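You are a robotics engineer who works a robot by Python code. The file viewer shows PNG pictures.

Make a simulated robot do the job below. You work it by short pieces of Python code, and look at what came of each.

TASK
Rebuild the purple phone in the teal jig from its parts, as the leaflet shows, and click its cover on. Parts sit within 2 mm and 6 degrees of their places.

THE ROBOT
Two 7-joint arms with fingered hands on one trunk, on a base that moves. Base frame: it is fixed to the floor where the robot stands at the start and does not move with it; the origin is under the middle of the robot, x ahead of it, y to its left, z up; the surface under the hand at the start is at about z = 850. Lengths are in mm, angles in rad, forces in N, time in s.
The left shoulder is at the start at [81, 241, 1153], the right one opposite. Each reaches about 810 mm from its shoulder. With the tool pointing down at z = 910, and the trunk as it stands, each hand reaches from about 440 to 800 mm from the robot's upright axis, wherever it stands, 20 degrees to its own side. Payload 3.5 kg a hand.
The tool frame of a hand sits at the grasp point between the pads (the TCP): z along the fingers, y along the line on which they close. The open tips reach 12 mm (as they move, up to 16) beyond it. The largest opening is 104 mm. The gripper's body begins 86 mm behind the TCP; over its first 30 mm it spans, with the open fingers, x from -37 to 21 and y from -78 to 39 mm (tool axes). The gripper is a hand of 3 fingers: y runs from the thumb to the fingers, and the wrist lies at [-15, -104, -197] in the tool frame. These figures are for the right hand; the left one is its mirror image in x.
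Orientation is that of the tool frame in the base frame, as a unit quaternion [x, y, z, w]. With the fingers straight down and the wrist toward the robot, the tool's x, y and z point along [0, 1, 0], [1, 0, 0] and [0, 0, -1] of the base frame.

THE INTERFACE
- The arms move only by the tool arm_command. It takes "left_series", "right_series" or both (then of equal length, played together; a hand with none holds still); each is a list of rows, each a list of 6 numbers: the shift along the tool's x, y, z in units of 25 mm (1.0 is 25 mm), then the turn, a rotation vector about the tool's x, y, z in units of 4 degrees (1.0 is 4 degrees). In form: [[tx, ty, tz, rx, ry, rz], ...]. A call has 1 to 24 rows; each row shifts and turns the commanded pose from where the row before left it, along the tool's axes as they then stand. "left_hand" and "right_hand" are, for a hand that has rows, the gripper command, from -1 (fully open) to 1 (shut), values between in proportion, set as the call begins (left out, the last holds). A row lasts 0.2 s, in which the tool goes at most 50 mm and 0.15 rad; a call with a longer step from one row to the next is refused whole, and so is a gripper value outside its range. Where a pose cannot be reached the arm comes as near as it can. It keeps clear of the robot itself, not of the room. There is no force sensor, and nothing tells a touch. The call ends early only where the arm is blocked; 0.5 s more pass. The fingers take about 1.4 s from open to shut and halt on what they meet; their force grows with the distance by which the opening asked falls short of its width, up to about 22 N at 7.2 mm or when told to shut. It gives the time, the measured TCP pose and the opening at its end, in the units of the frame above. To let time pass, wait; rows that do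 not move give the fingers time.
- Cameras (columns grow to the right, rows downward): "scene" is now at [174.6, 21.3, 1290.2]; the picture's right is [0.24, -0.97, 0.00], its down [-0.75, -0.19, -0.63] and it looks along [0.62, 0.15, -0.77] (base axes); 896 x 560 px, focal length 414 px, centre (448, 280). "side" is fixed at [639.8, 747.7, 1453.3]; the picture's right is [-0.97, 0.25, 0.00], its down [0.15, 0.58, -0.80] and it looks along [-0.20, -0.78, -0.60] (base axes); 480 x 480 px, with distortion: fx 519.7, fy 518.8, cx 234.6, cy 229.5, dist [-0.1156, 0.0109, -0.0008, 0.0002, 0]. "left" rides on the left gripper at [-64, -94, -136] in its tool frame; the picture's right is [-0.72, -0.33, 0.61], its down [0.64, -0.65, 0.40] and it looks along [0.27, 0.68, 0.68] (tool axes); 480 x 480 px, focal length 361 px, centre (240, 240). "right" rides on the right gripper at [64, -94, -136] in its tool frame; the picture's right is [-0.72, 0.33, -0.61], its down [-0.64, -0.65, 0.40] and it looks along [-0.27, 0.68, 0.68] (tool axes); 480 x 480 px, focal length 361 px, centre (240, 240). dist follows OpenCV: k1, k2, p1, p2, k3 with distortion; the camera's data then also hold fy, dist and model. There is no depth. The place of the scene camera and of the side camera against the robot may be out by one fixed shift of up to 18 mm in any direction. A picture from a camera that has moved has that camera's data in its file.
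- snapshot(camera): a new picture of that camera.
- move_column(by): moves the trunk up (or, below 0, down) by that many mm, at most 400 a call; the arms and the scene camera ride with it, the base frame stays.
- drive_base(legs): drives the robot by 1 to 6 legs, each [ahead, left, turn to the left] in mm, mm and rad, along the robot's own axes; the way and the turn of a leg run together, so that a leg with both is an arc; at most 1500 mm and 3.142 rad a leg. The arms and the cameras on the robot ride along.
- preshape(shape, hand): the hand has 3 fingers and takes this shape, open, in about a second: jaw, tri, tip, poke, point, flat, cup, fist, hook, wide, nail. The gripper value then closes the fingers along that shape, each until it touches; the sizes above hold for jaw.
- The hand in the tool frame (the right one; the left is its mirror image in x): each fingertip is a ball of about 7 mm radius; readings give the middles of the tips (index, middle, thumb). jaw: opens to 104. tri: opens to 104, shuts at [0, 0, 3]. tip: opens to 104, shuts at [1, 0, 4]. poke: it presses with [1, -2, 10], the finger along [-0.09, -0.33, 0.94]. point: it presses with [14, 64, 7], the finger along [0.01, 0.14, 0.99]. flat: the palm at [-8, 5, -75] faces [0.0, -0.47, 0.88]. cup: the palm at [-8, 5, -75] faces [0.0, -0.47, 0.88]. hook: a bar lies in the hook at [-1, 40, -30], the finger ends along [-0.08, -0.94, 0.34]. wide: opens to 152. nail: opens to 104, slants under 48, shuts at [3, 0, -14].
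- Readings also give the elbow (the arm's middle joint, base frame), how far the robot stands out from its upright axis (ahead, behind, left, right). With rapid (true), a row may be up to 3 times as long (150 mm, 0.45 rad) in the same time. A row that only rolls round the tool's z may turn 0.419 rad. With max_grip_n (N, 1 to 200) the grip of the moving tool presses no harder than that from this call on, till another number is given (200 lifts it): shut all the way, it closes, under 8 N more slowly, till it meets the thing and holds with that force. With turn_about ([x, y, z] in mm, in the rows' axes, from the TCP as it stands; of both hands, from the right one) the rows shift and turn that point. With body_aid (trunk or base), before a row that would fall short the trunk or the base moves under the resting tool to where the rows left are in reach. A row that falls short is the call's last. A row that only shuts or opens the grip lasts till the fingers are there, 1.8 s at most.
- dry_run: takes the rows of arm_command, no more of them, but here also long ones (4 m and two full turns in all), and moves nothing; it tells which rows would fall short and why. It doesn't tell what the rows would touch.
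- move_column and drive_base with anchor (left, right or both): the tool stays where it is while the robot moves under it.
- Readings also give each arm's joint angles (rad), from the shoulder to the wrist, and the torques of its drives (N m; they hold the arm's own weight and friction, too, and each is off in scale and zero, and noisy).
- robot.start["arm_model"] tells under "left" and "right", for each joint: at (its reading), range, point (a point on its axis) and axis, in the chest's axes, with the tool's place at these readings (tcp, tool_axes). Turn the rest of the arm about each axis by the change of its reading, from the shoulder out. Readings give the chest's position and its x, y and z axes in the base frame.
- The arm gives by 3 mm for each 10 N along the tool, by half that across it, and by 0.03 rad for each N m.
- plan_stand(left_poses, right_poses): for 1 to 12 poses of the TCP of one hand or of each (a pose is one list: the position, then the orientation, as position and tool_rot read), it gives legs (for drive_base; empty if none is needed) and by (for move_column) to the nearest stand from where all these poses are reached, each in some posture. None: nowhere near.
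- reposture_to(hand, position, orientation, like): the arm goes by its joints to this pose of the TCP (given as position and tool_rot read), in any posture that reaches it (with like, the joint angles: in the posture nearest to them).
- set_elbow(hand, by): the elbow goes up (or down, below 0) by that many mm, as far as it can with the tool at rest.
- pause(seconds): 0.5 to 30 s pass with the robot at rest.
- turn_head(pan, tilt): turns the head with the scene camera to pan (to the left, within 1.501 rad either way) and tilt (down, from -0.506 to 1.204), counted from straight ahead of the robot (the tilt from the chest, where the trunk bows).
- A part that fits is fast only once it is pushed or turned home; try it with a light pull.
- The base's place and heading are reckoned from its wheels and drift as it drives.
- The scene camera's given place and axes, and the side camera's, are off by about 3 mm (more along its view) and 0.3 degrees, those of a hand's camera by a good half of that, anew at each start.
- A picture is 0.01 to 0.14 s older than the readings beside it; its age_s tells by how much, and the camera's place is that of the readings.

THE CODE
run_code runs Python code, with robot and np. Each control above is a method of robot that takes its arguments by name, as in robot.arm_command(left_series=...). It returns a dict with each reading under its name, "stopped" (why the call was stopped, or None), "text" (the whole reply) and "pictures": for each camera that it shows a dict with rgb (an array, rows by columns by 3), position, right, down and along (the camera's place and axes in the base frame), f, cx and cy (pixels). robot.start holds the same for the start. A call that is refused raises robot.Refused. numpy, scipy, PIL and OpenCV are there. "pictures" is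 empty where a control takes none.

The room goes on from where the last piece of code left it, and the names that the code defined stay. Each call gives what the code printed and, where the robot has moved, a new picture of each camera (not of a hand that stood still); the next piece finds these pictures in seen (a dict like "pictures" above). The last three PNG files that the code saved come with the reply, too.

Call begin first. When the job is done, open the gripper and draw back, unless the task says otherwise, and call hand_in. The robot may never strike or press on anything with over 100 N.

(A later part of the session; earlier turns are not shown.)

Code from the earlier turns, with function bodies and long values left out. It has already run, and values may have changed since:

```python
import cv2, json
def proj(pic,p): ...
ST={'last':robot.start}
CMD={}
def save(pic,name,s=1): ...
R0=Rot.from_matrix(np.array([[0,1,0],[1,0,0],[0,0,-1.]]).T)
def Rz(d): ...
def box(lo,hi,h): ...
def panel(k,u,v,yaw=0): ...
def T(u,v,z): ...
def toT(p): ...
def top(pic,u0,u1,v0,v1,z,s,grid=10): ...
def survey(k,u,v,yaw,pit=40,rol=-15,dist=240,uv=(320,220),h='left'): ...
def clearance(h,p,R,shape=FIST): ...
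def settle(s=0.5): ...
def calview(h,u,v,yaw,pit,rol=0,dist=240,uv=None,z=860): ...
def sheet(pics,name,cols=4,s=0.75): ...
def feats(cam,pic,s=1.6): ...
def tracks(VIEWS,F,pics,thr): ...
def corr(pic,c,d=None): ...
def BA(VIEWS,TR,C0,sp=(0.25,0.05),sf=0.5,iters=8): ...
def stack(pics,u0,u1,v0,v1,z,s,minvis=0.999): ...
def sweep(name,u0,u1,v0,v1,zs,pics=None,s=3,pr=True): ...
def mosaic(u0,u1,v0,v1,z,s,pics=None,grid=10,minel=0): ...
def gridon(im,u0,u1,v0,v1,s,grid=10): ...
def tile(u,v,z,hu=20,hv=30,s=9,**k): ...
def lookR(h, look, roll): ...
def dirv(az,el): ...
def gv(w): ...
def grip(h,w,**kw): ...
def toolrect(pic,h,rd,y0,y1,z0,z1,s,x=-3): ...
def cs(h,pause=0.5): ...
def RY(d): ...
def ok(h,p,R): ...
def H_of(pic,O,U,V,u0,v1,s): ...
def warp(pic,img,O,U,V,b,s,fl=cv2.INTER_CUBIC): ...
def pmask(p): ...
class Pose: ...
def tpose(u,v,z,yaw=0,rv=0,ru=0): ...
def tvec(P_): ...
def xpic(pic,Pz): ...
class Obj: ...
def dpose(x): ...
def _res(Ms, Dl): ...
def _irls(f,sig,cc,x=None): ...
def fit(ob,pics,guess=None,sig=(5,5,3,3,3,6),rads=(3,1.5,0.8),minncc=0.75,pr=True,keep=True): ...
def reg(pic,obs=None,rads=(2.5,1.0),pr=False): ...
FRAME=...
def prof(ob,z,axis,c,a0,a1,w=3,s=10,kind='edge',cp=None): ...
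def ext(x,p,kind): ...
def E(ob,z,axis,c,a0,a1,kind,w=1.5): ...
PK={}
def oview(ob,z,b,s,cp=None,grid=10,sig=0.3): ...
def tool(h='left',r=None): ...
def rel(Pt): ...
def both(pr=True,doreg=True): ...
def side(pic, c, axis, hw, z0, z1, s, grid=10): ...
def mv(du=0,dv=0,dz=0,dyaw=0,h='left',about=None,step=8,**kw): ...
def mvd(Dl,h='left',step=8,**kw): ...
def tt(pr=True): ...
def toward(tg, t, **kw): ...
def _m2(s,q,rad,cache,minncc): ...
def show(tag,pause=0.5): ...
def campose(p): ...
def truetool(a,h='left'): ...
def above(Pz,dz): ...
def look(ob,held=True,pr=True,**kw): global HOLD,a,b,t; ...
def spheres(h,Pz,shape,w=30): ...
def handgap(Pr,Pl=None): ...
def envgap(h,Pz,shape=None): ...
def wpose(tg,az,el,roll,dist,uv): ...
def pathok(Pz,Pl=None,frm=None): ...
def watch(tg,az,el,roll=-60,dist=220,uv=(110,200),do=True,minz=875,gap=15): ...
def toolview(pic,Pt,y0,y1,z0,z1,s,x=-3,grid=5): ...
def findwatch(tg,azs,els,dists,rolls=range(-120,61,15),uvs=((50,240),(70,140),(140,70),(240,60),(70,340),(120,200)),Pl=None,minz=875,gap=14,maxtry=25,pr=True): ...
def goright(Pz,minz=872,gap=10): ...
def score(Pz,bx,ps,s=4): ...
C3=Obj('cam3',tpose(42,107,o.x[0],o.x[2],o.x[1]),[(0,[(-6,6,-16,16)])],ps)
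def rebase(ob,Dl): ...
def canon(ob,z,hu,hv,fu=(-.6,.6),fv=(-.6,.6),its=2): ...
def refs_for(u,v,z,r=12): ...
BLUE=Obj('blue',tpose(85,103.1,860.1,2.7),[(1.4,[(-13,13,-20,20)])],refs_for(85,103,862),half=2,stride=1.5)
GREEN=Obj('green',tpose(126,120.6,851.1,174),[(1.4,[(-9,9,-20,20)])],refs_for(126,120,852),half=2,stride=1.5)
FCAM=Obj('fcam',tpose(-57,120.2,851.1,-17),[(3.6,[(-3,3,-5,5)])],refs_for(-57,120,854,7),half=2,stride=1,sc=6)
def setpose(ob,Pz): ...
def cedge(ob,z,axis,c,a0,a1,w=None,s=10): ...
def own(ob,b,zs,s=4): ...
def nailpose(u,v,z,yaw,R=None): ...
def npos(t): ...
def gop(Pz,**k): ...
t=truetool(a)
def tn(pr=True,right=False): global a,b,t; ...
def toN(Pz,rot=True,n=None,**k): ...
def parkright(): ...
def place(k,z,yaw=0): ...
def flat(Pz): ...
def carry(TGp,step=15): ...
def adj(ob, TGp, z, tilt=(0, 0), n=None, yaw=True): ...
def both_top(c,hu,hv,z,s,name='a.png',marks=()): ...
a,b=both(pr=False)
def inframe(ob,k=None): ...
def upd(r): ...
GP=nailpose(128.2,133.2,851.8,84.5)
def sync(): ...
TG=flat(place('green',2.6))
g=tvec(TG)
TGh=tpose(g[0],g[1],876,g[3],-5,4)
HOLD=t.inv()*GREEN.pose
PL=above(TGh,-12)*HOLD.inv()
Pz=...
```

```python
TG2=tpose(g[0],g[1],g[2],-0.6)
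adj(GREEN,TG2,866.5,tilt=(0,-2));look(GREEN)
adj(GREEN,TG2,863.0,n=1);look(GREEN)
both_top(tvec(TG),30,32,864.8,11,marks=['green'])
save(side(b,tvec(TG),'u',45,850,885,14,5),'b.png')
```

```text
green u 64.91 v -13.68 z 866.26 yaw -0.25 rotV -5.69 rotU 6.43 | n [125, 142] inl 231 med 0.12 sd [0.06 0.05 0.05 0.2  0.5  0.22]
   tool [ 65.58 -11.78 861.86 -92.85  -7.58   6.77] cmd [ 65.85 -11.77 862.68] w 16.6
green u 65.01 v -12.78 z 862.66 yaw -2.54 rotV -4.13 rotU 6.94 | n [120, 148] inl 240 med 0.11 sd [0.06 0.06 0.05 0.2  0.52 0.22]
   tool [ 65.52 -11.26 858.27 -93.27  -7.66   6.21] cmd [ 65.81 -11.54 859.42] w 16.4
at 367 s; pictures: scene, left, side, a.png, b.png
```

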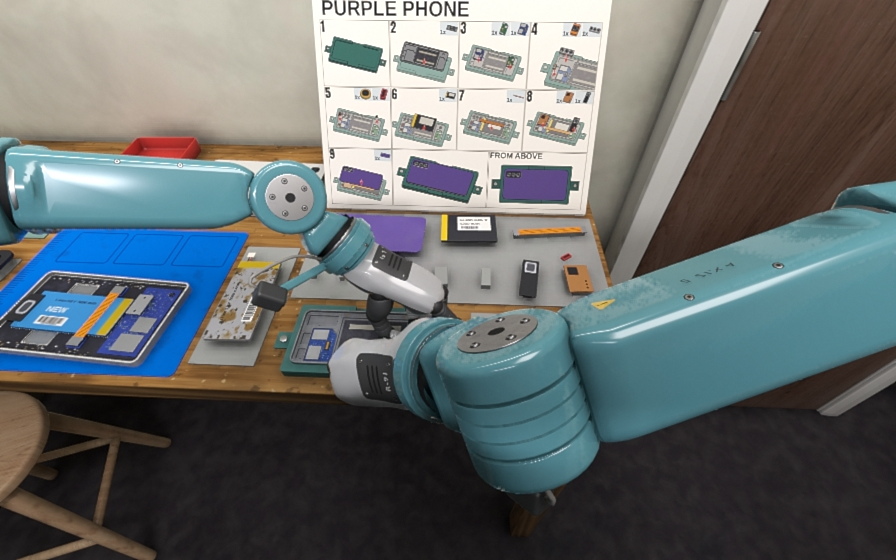

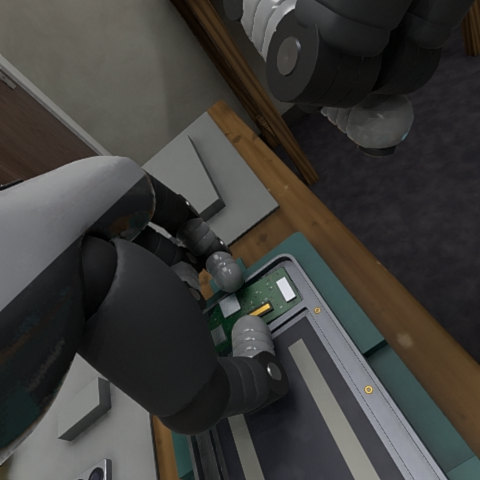

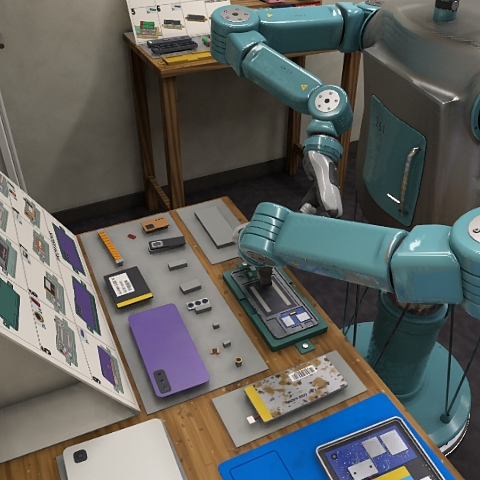

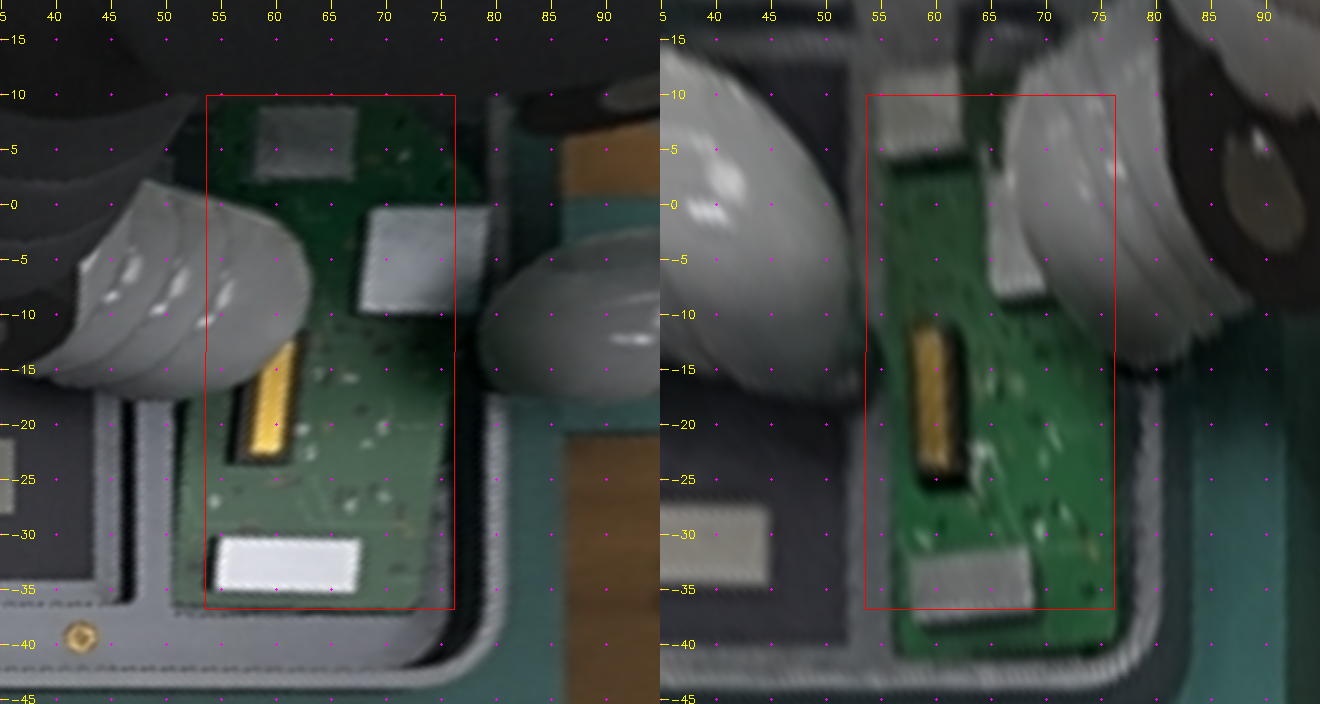

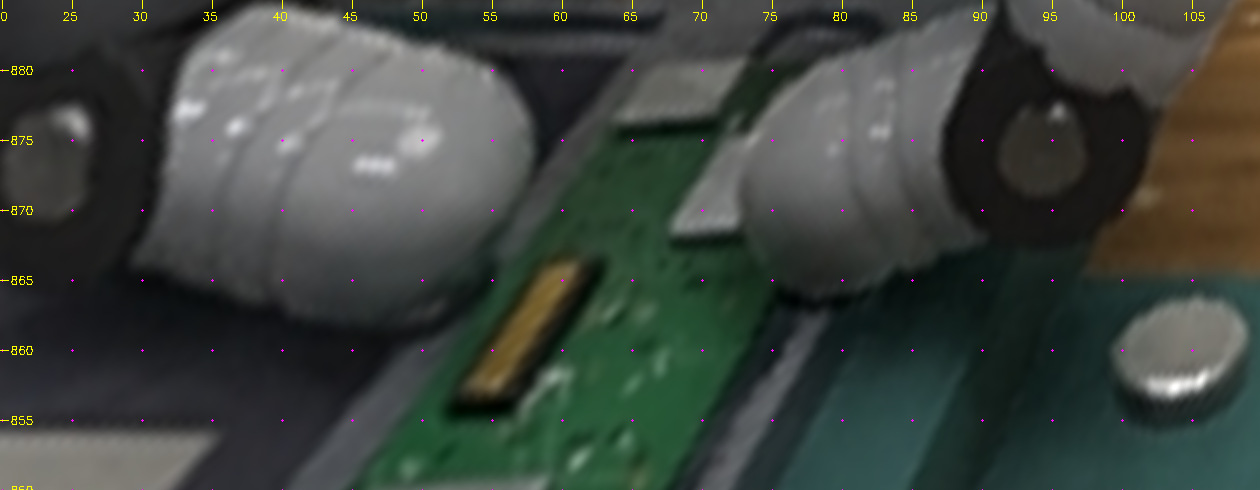

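```python
adj(GREEN,TG2,863.2,n=1);look(GREEN)
```

```text
green u 64.73 v -12.79 z 863.29 yaw -0.59 rotV -4.11 rotU 7.11 | n [123, 147] inl 232 med 0.11 sd [0.05 0.05 0.05 0.21 0.52 0.22]
   tool [ 65.19 -11.29 859.   -91.25  -7.6    6.23] cmd [ 65.62 -12.2  859.96] w 16.4
at 368 s; pictures: scene, side
```

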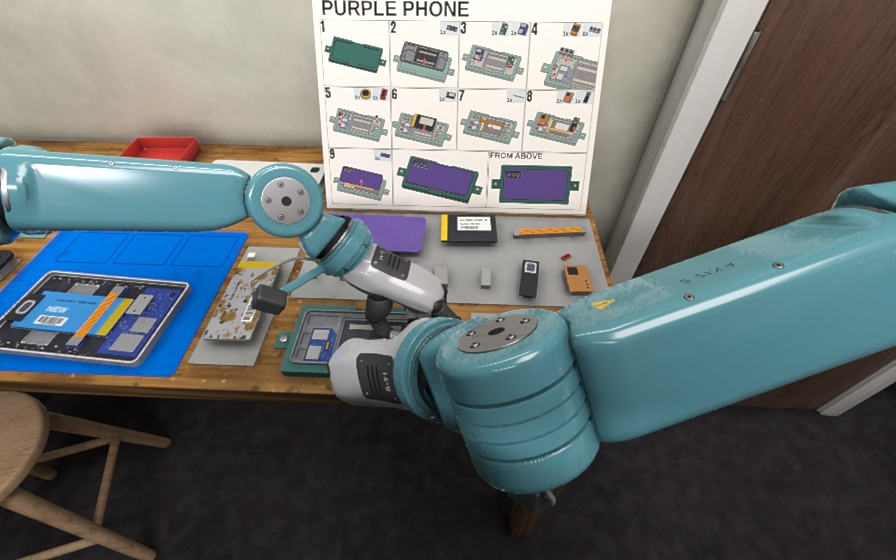

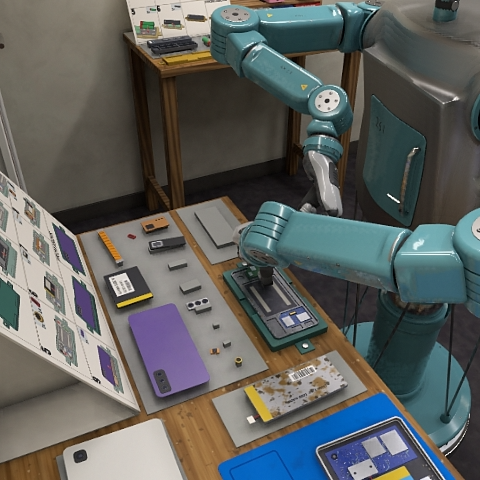

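```python
mv(du=0.1,dv=-0.7,dz=-0.7,n=1);look(GREEN)
```

```text
green u 64.71 v -13.76 z 862.48 yaw -1.08 rotV -4.47 rotU 3.64 | n [129, 140] inl 239 med 0.12 sd [0.05 0.05 0.05 0.2  0.48 0.22]
   tool [ 65.1  -12.22 858.03 -91.26  -7.69   6.21] cmd [ 65.72 -12.9  859.26] w 16.4
at 369 s; pictures: scene, side
```

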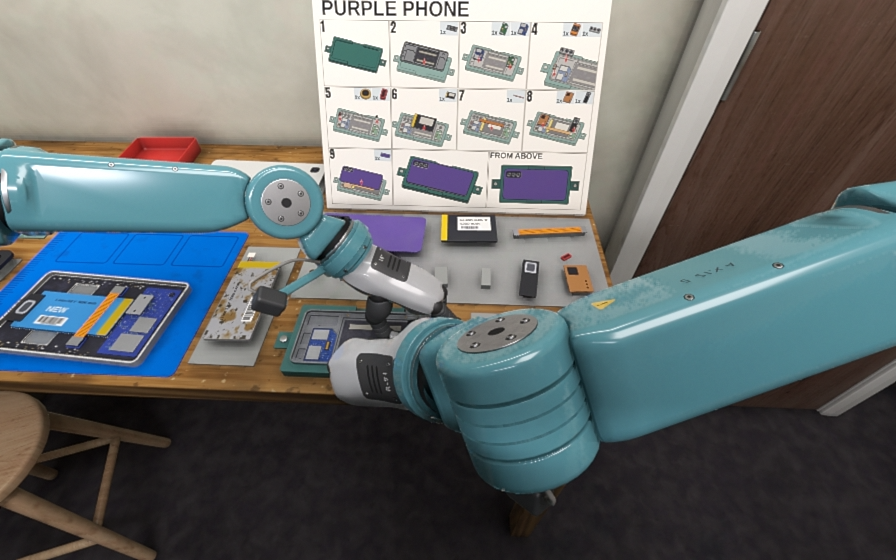

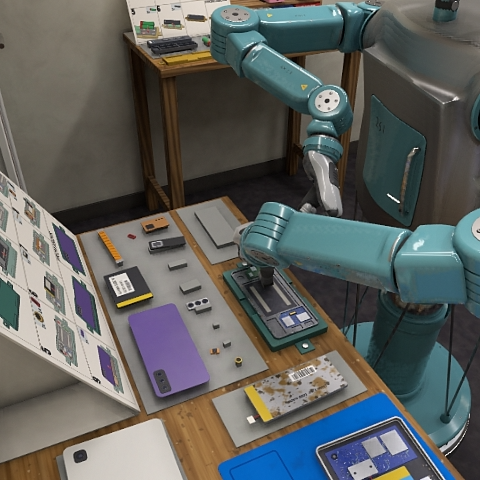

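```python
mv(du=0.35,dv=0.45,dyaw=0.9,about=GREEN.pose.p,n=1);look(GREEN)
```

```text
green u 64.82 v -13.80 z 862.59 yaw -0.55 rotV -4.40 rotU 3.60 | n [126, 140] inl 235 med 0.11 sd [0.05 0.06 0.05 0.2  0.48 0.22]
   tool [ 65.23 -12.32 858.13 -90.28  -7.66   6.23] cmd [ 66.05 -12.43 859.26] w 16.4
at 370 s; pictures: scene, side
```

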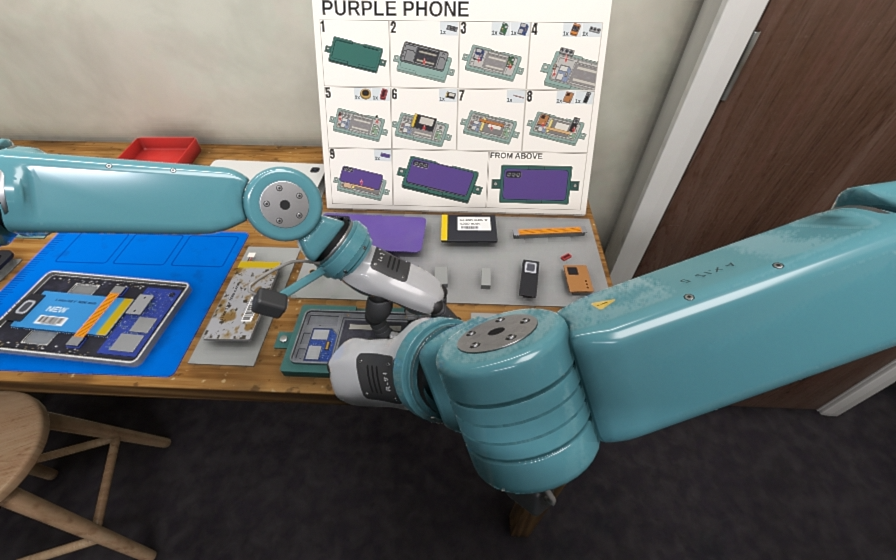

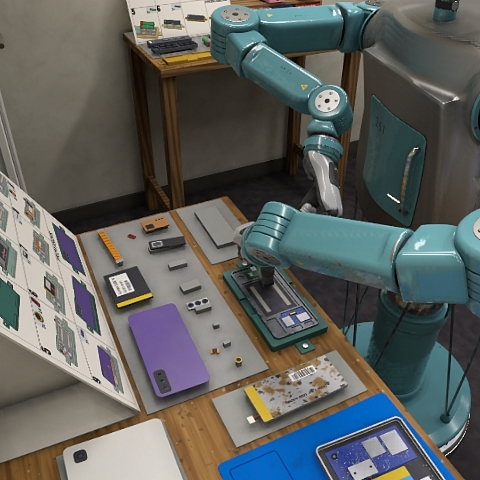

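```python
mv(du=0.1,dv=0.45,n=1);look(GREEN)
v_=tvec(GREEN.pose)
if abs(v_[1]-g[1])<0.4 and abs(v_[0]-g[0])<0.4:
    grip('left',22)
    GREEN.pose=above(TG,0.5);look(GREEN,held=False)
    both_top(tvec(TG),30,32,860.5,11,marks=['green'])
```

```text
green u 64.84 v -12.90 z 862.42 yaw 1.41 rotV -3.84 rotU 6.24 | n [123, 150] inl 235 med 0.09 sd [0.05 0.05 0.05 0.21 0.49 0.21]
   tool [ 65.18 -11.16 858.04 -90.26  -7.59   6.21] cmd [ 66.15 -11.98 859.26] w 16.4
at 371 s; pictures: scene, side
```

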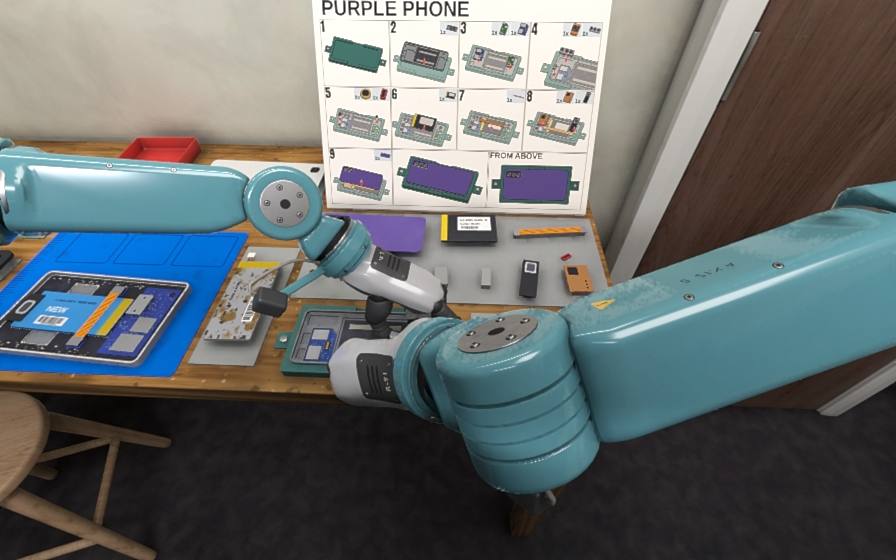

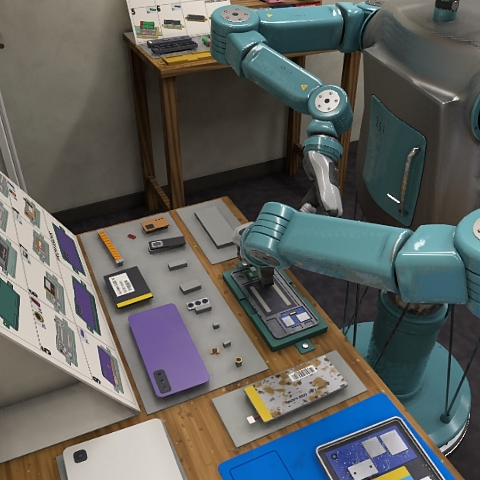

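```python
mv(dv=-0.8,dyaw=-1.2,about=GREEN.pose.p,n=1);look(GREEN)
grip('left',22)
GREEN.pose=above(TG,0.5);look(GREEN,held=False)
both_top(tvec(TG),30,32,860.5,11,marks=['green'])
```

```text
green u 65.05 v -13.15 z 863.14 yaw 0.30 rotV -3.06 rotU 8.40 | n [121, 150] inl 238 med 0.12 sd [0.05 0.05 0.05 0.22 0.54 0.22]
   tool [ 65.21 -11.68 858.94 -91.27  -7.66   6.23] cmd [ 66.15 -12.81 859.26] w 16.5
green u 64.49 v -12.62 z 858.50 yaw 0.42 rotV 1.60 rotU 0.40 | n [140, 147] inl 247 med 0.12 sd [0.05 0.06 0.05 0.16 0.42 0.2 ]
   tool [ 65.18 -12.32 858.68 -91.27  -7.64   6.22] cmd [ 66.15 -12.81 859.26] w 21.6
at 373 s; pictures: scene, left, side, a.png
```

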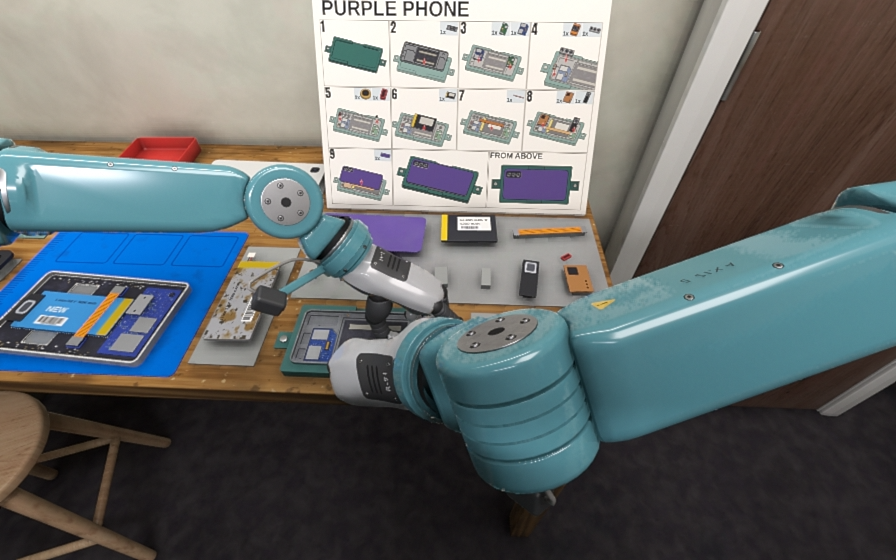

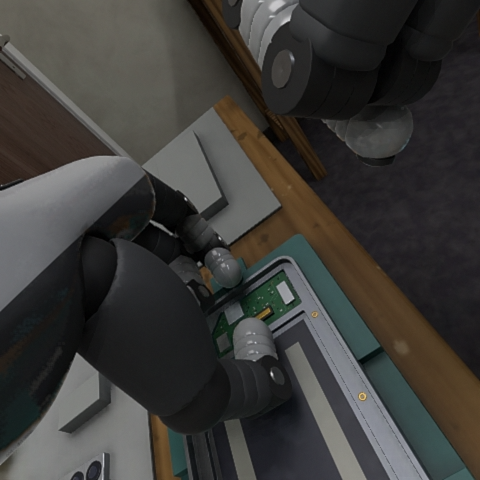

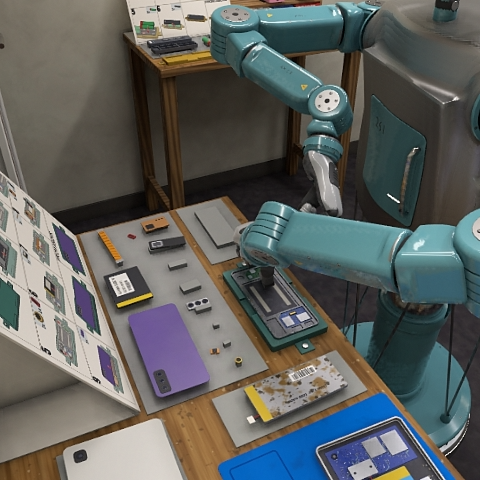

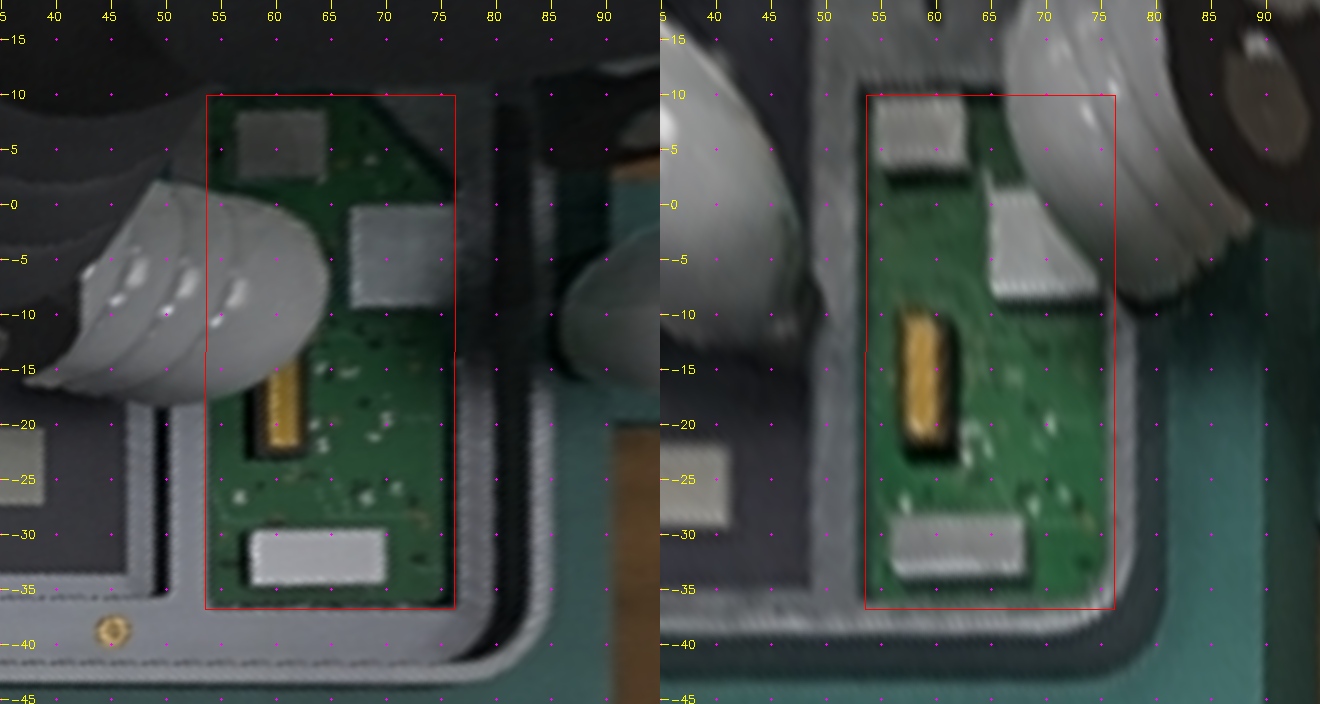

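```python
mv(dz=35,step=8)
parkright()
gop(nailpose(0,80,900,-60))
Pz=findwatch(T(20,50,860),[50,70],[55,65],[240,270],uvs=((120,200),(90,150)),minz=890)
goright(Pz)
a,b=both();t=truetool(a);sync()
fit(FRAME,[b,a],sig=(1,1,.2,.1,.1,.5));fit(GREEN,[b,a]);fit(BLUE,[b,a]);inframe(GREEN,'green');inframe(BLUE,'blue')
save(top(b,-90,90,-50,130,859,6),'a.png')
both_top((40,107),25,30,857,12,name='b.png')
```

```text
view (50, 55, 0, 240, (120, 200)) [116.86  28.83 895.34] gap 54
reg left [-0.48 -0.37  0.33 -0.09 -0.07 -0.05] n [286, 104, 264] inl 571 med 0.08 sd [0.07 0.06 0.1 ]
reg right [-1.03 -0.93  0.39  0.25  0.05  0.03] n [460, 120, 344] inl 862 med 0.07 sd [0.07 0.05 0.07]
frame u -1.37 v -5.29 z 855.79 yaw 0.02 rotV 0.01 rotU 0.03 | n [362, 272] inl 625 med 0.04 sd [0.03 0.03 0.07 0.09 0.07 0.04]
green u 64.68 v -12.58 z 858.10 yaw 0.40 rotV 0.93 rotU 0.28 | n [211, 107] inl 311 med 0.06 sd [0.05 0.04 0.1  0.52 0.92 0.18]
blue too few matches [0, 0]
green in frame [66.05 -7.31  2.32] ypr [0.38 0.93 0.26] off [-0.1   0.87]
blue in frame [-51.73 -10.52   2.66] ypr [-0.19  0.61  0.17] off [-0.32 -0.01]
at 383 s; pictures: scene, right, left, side, a.png, b.png
```

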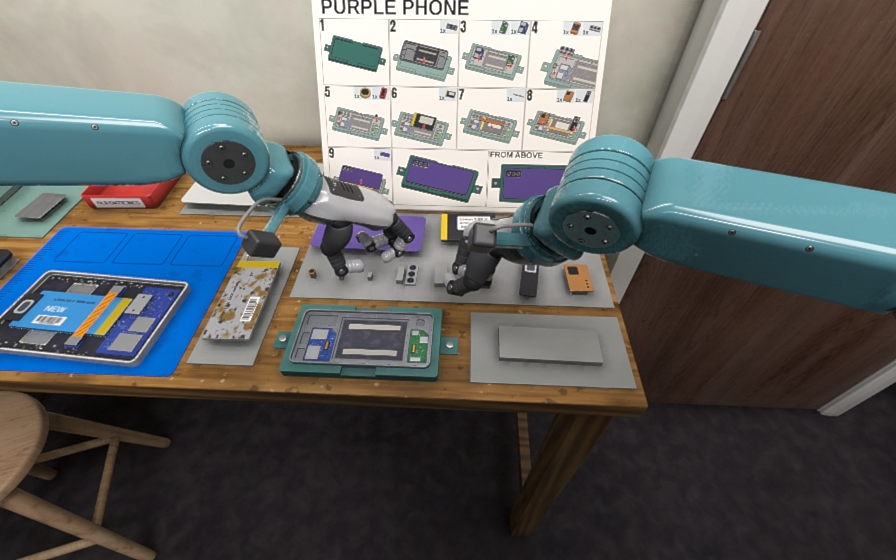

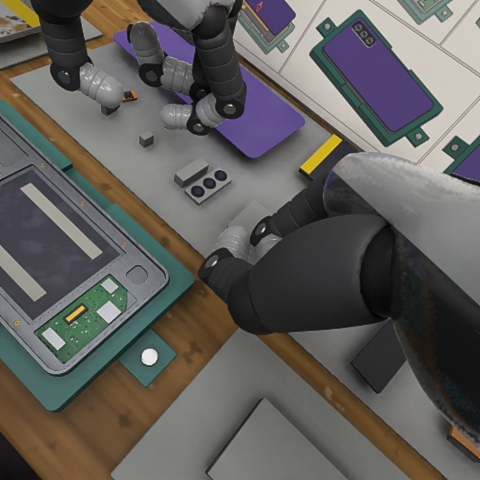

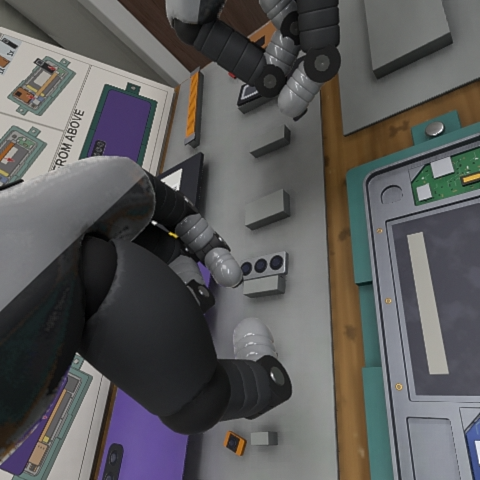

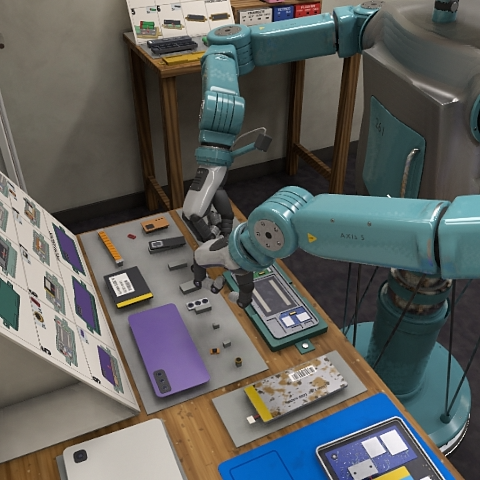

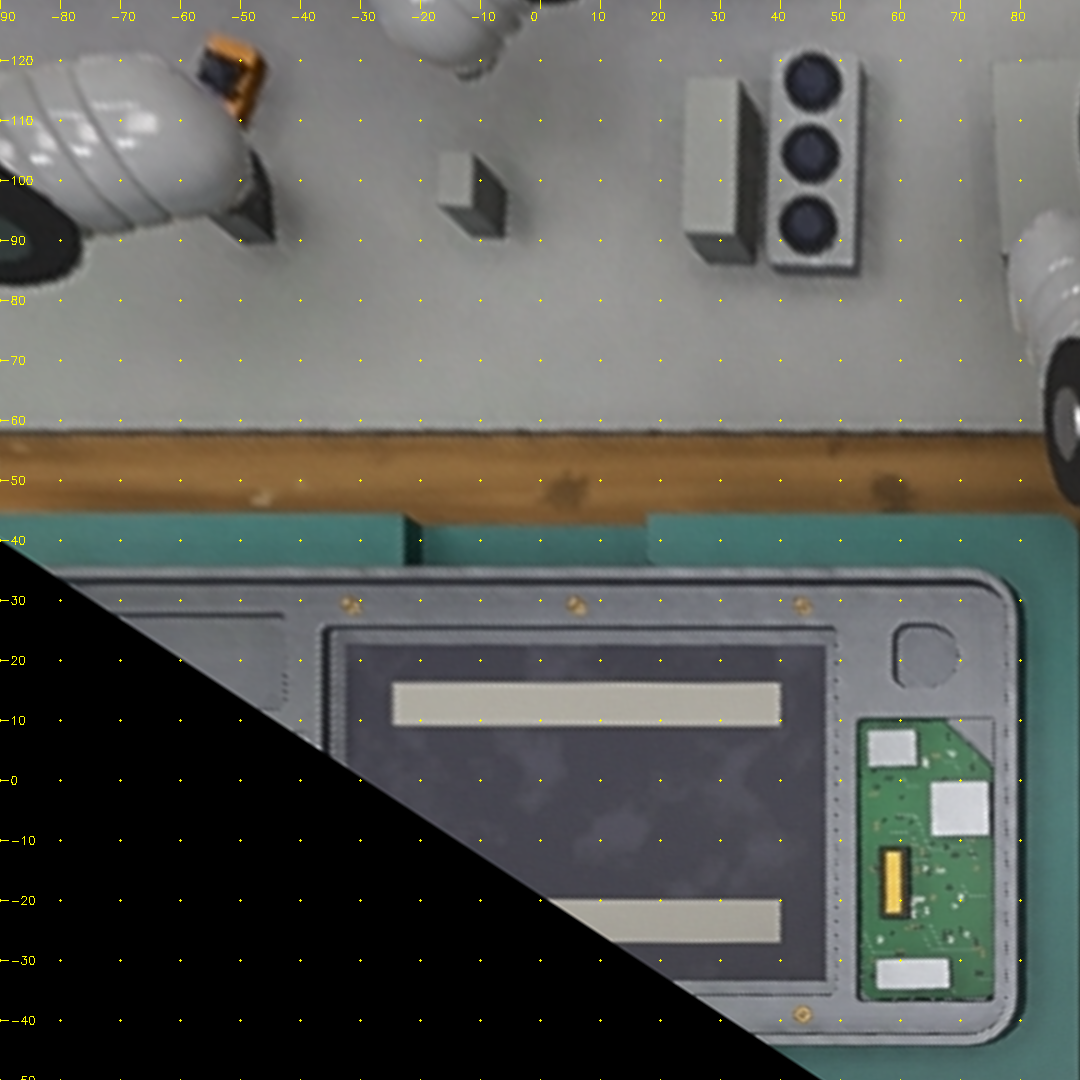

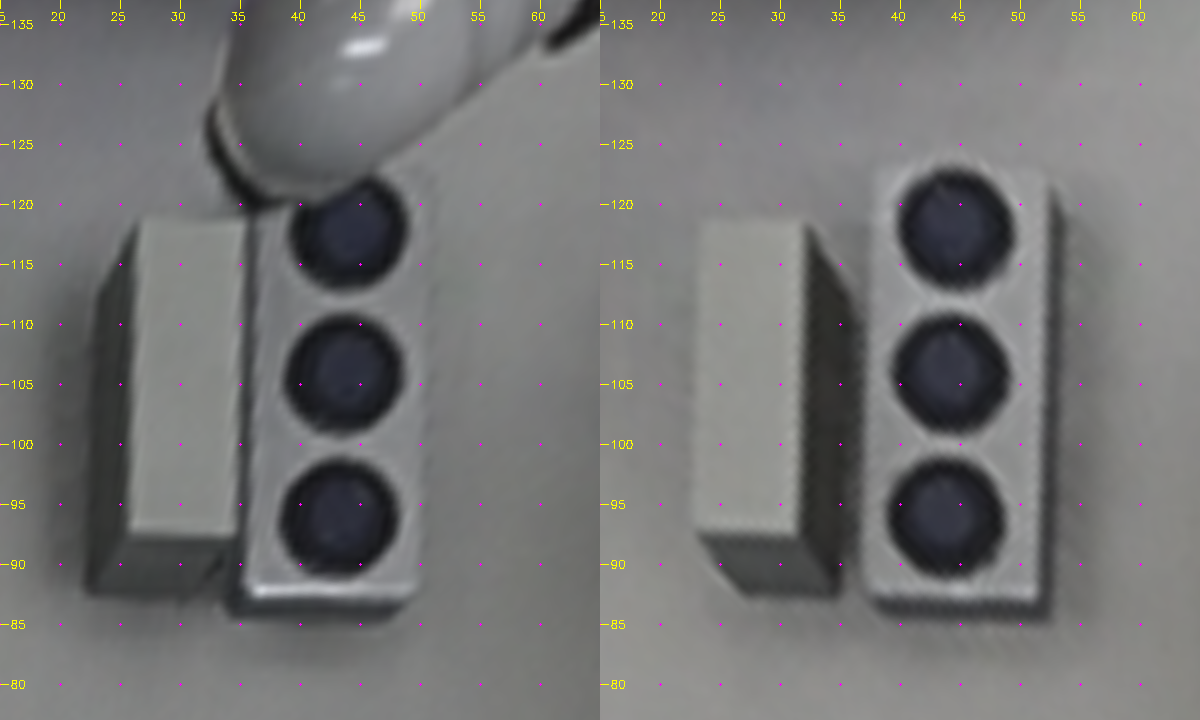

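```python
fit(C3,[a,b],guess=tpose(43.9,106,851.1,-1.5))
parkright()
gop(nailpose(-57,120,900,-109.7))
grip('left',11)
PKP=nailpose(-57.2,120.4,852.8,-109.7)
gop(above(PKP,18),step=15)
Pz=findwatch(T(-57,120,854),[10,25,40],[25,35],[170,200,230],uvs=((80,240),(90,150),(150,90),(120,200),(110,330),(70,340)),Pl=[PKP,above(PKP,25)],minz=885)
if Pz: goright(Pz)
tn(right=True);fit(FCAM,[a,b],keep=False,sig=(1,1,.3,1,1,3))
def zoom(p,c,hw,s):
    x,y=proj(p,c);M=np.array([[s,0,(hw-x)*s],[0,s,(hw-y)*s]])
    up=proj(p,np.array(c)+[0,0,5])-[x,y];ang=np.degrees(np.arctan2(up[0],-up[1]))
    M=cv2.getRotationMatrix2D((x,y),ang,s);M[:,2]+=np.array([hw*s,hw*s])-[x,y]
    return cv2.warpAffine(p['rgb'],M,(int(2*hw*s),int(2*hw*s)),flags=cv2.INTER_CUBIC),M
def boxlines(ob,Pz=None,z0=0.6):
    Pz=Pz or ob.pose;su,sv,sz=ob.size
    c=[(-1,-1),(1,-1),(1,1),(-1,1)];L=[]
    for i in range(4):
        p,q=c[i],c[(i+1)%4]
        L+=[([p[0]*su/2,p[1]*sv/2,sz],[q[0]*su/2,q[1]*sv/2,sz]),([p[0]*su/2,p[1]*sv/2,z0],[p[0]*su/2,p[1]*sv/2,sz])]
    return [Pz(np.array(l,float)) for l in L]
def pocketlines(k,z=4.7):
    q=[FRAME.pose([PK[k][0]+i*PK[k][2]/2,PK[k][1]+j*PK[k][3]/2,z]) for i,j in((-1,-1),(1,-1),(1,1),(-1,1))]
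    return [np.array([q[i],q[(i+1)%4]]) for i in range(4)]
def zooms(c,hw=35,s=10,green=(),red=(),name='a.png',pics=None,gain=1.3):
    ims=[]
    for p in pics or(a,b):
        im,M=zoom(p,c,hw,s);im=np.ascontiguousarray((im*gain).clip(0,255).astype(np.uint8))
        for L,col in((green,(0,255,0)),(red,(255,0,0))):
            for l in L:
                q=proj(p,l)@M[:,:2].T+M[:,2];cv2.line(im,*[tuple(np.round(x).astype(int)) for x in q],col,1,cv2.LINE_AA)
        ims.append(im)
    save(np.hstack(ims),name)
FCAM.size=(7.9,12.8,3.7)
zooms(T(-57,120,860),green=boxlines(FCAM),hw=45,s=7.5)
```

```text
cam3 u 44.19 v 106.45 z 850.87 yaw -1.72 rotV -0.91 rotU 0.39 | n [93, 99] inl 159 med 0.10 sd [0.1  0.09 0.1  0.36 0.92 0.27]
view (10, 25, -120, 230, (70, 340)) [-90.49  73.81 930.21] gap 30
nail [ -58.25  121.95  871.78 -110.      0.29   -0.13] cmd [-57.2 120.4 870.8] w 11.6
fcam u -57.47 v 120.47 z 851.21 yaw -19.43 rotV -0.22 rotU -0.00 | n [23, 15] inl 35 med 0.06 sd [0.2  0.14 0.11 0.96 0.97 2.27]
at 393 s; pictures: scene, right, left, side, a.png
```

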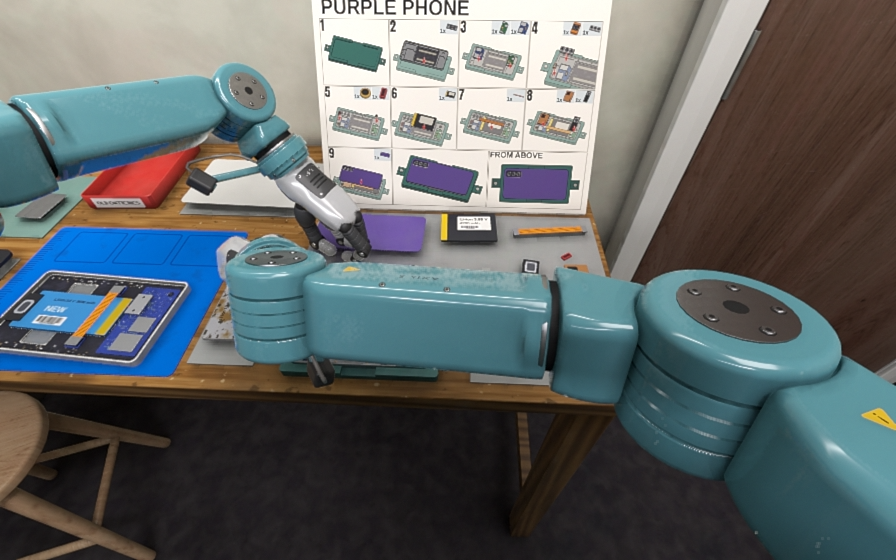

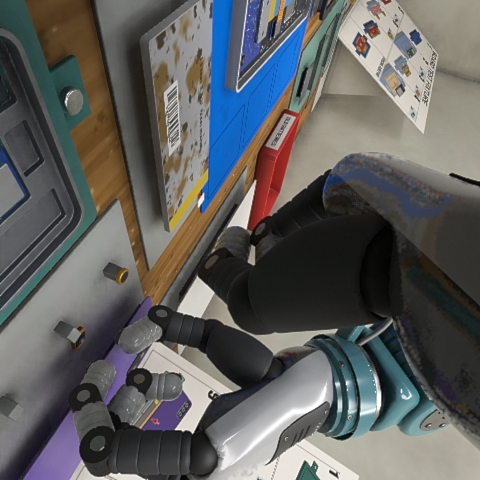

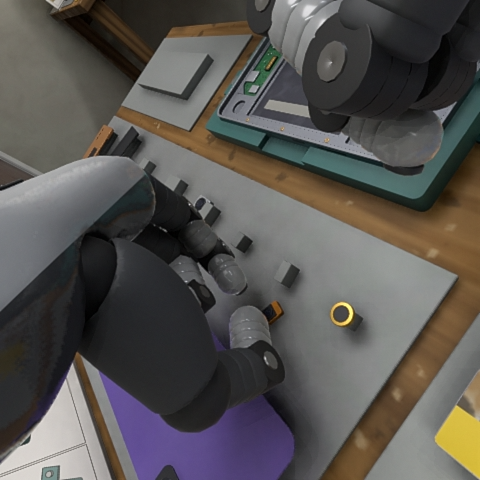

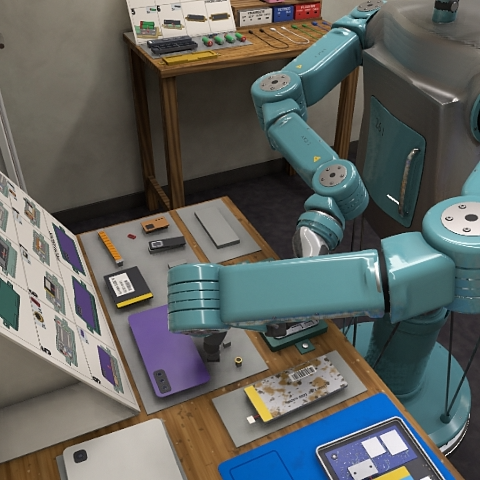

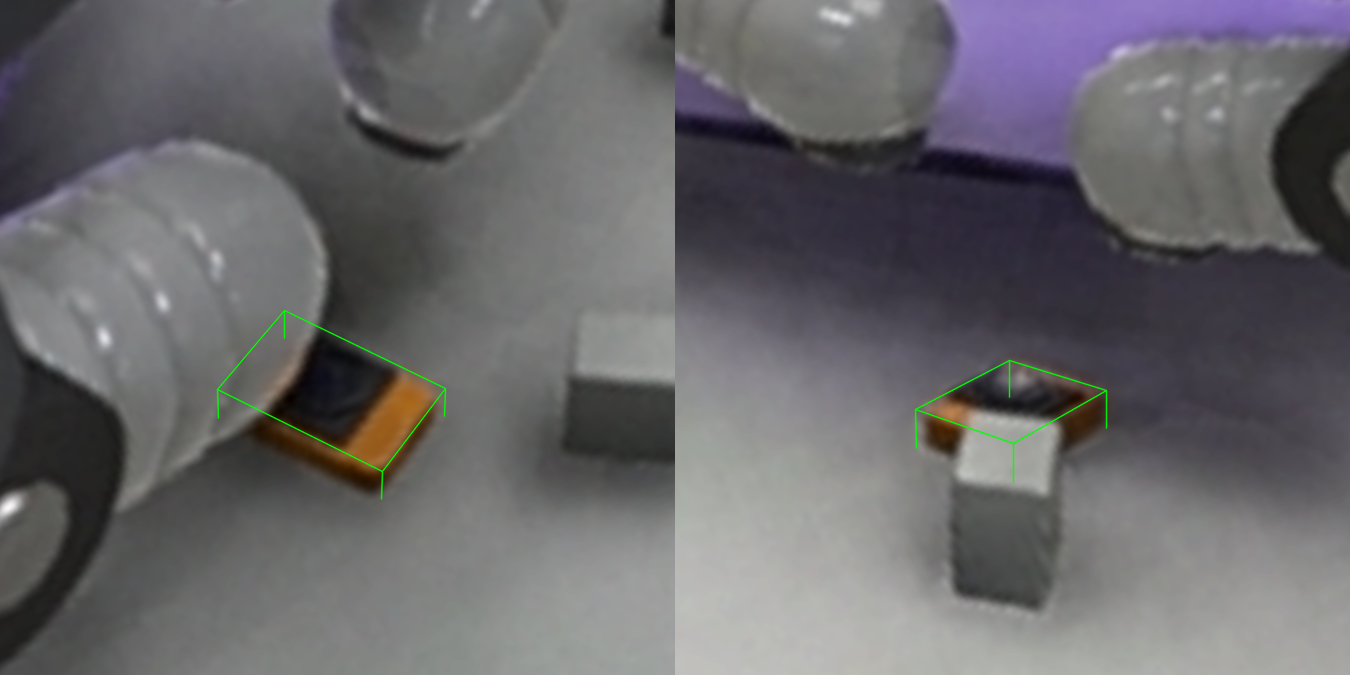

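```python
PKP=nailpose(-57.2,120.4,852.6,-109.7)
toN(above(PKP,5));tn()
toN(PKP,rot=False,n=1);tn()
grip('left',0,max_grip_n=4);tn(right=True);print(ST['last']['left_fingertips'])
fit(FCAM,[a],sig=(1,1,.2,1,1,4));HOLD=t.inv()*FCAM.pose;print(HOLD.p)
zooms(FCAM.pose.p,green=boxlines(FCAM),hw=35,s=9)
mv(dz=8,n=2);tn(right=True)
FCAM.pose=t*HOLD;fit(FCAM,[a,b],sig=(1,1,1,6,6,4),keep=False)
zooms(FCAM.pose.p,green=boxlines(FCAM),hw=35,s=9,name='b.png')
```

```text
nail [ -57.37  120.79  857.48 -109.5    -0.14    0.07] cmd [-56.15 118.85 856.62] w 11.6
nail [ -56.53  119.8   852.3  -109.51   -0.23    0.07] cmd [-55.98 118.46 851.74] w 11.6
nail [ -56.4   119.73  852.89 -109.5    -0.12    0.09] cmd [-55.98 118.46 851.74] w 4.6
[[-3.1, 7.9, -13.9], [9.6, -3.2, -55.6], [-1.9, -11.5, -16.2]]
fcam too few matches [0]
[-2.27 -0.15 -4.21]
nail [ -57.58  119.69  860.4  -109.51   -0.26    0.01] cmd [-55.98 118.46 859.74] w 4.3
fcam u -59.69 v 120.07 z 858.71 yaw -20.56 rotV 1.08 rotU 2.52 | n [0, 18] inl 18 med 0.08 sd [0.6  0.82 0.44 3.55 3.41 3.72]
at 398 s; pictures: scene, left, side, a.png, b.png
```

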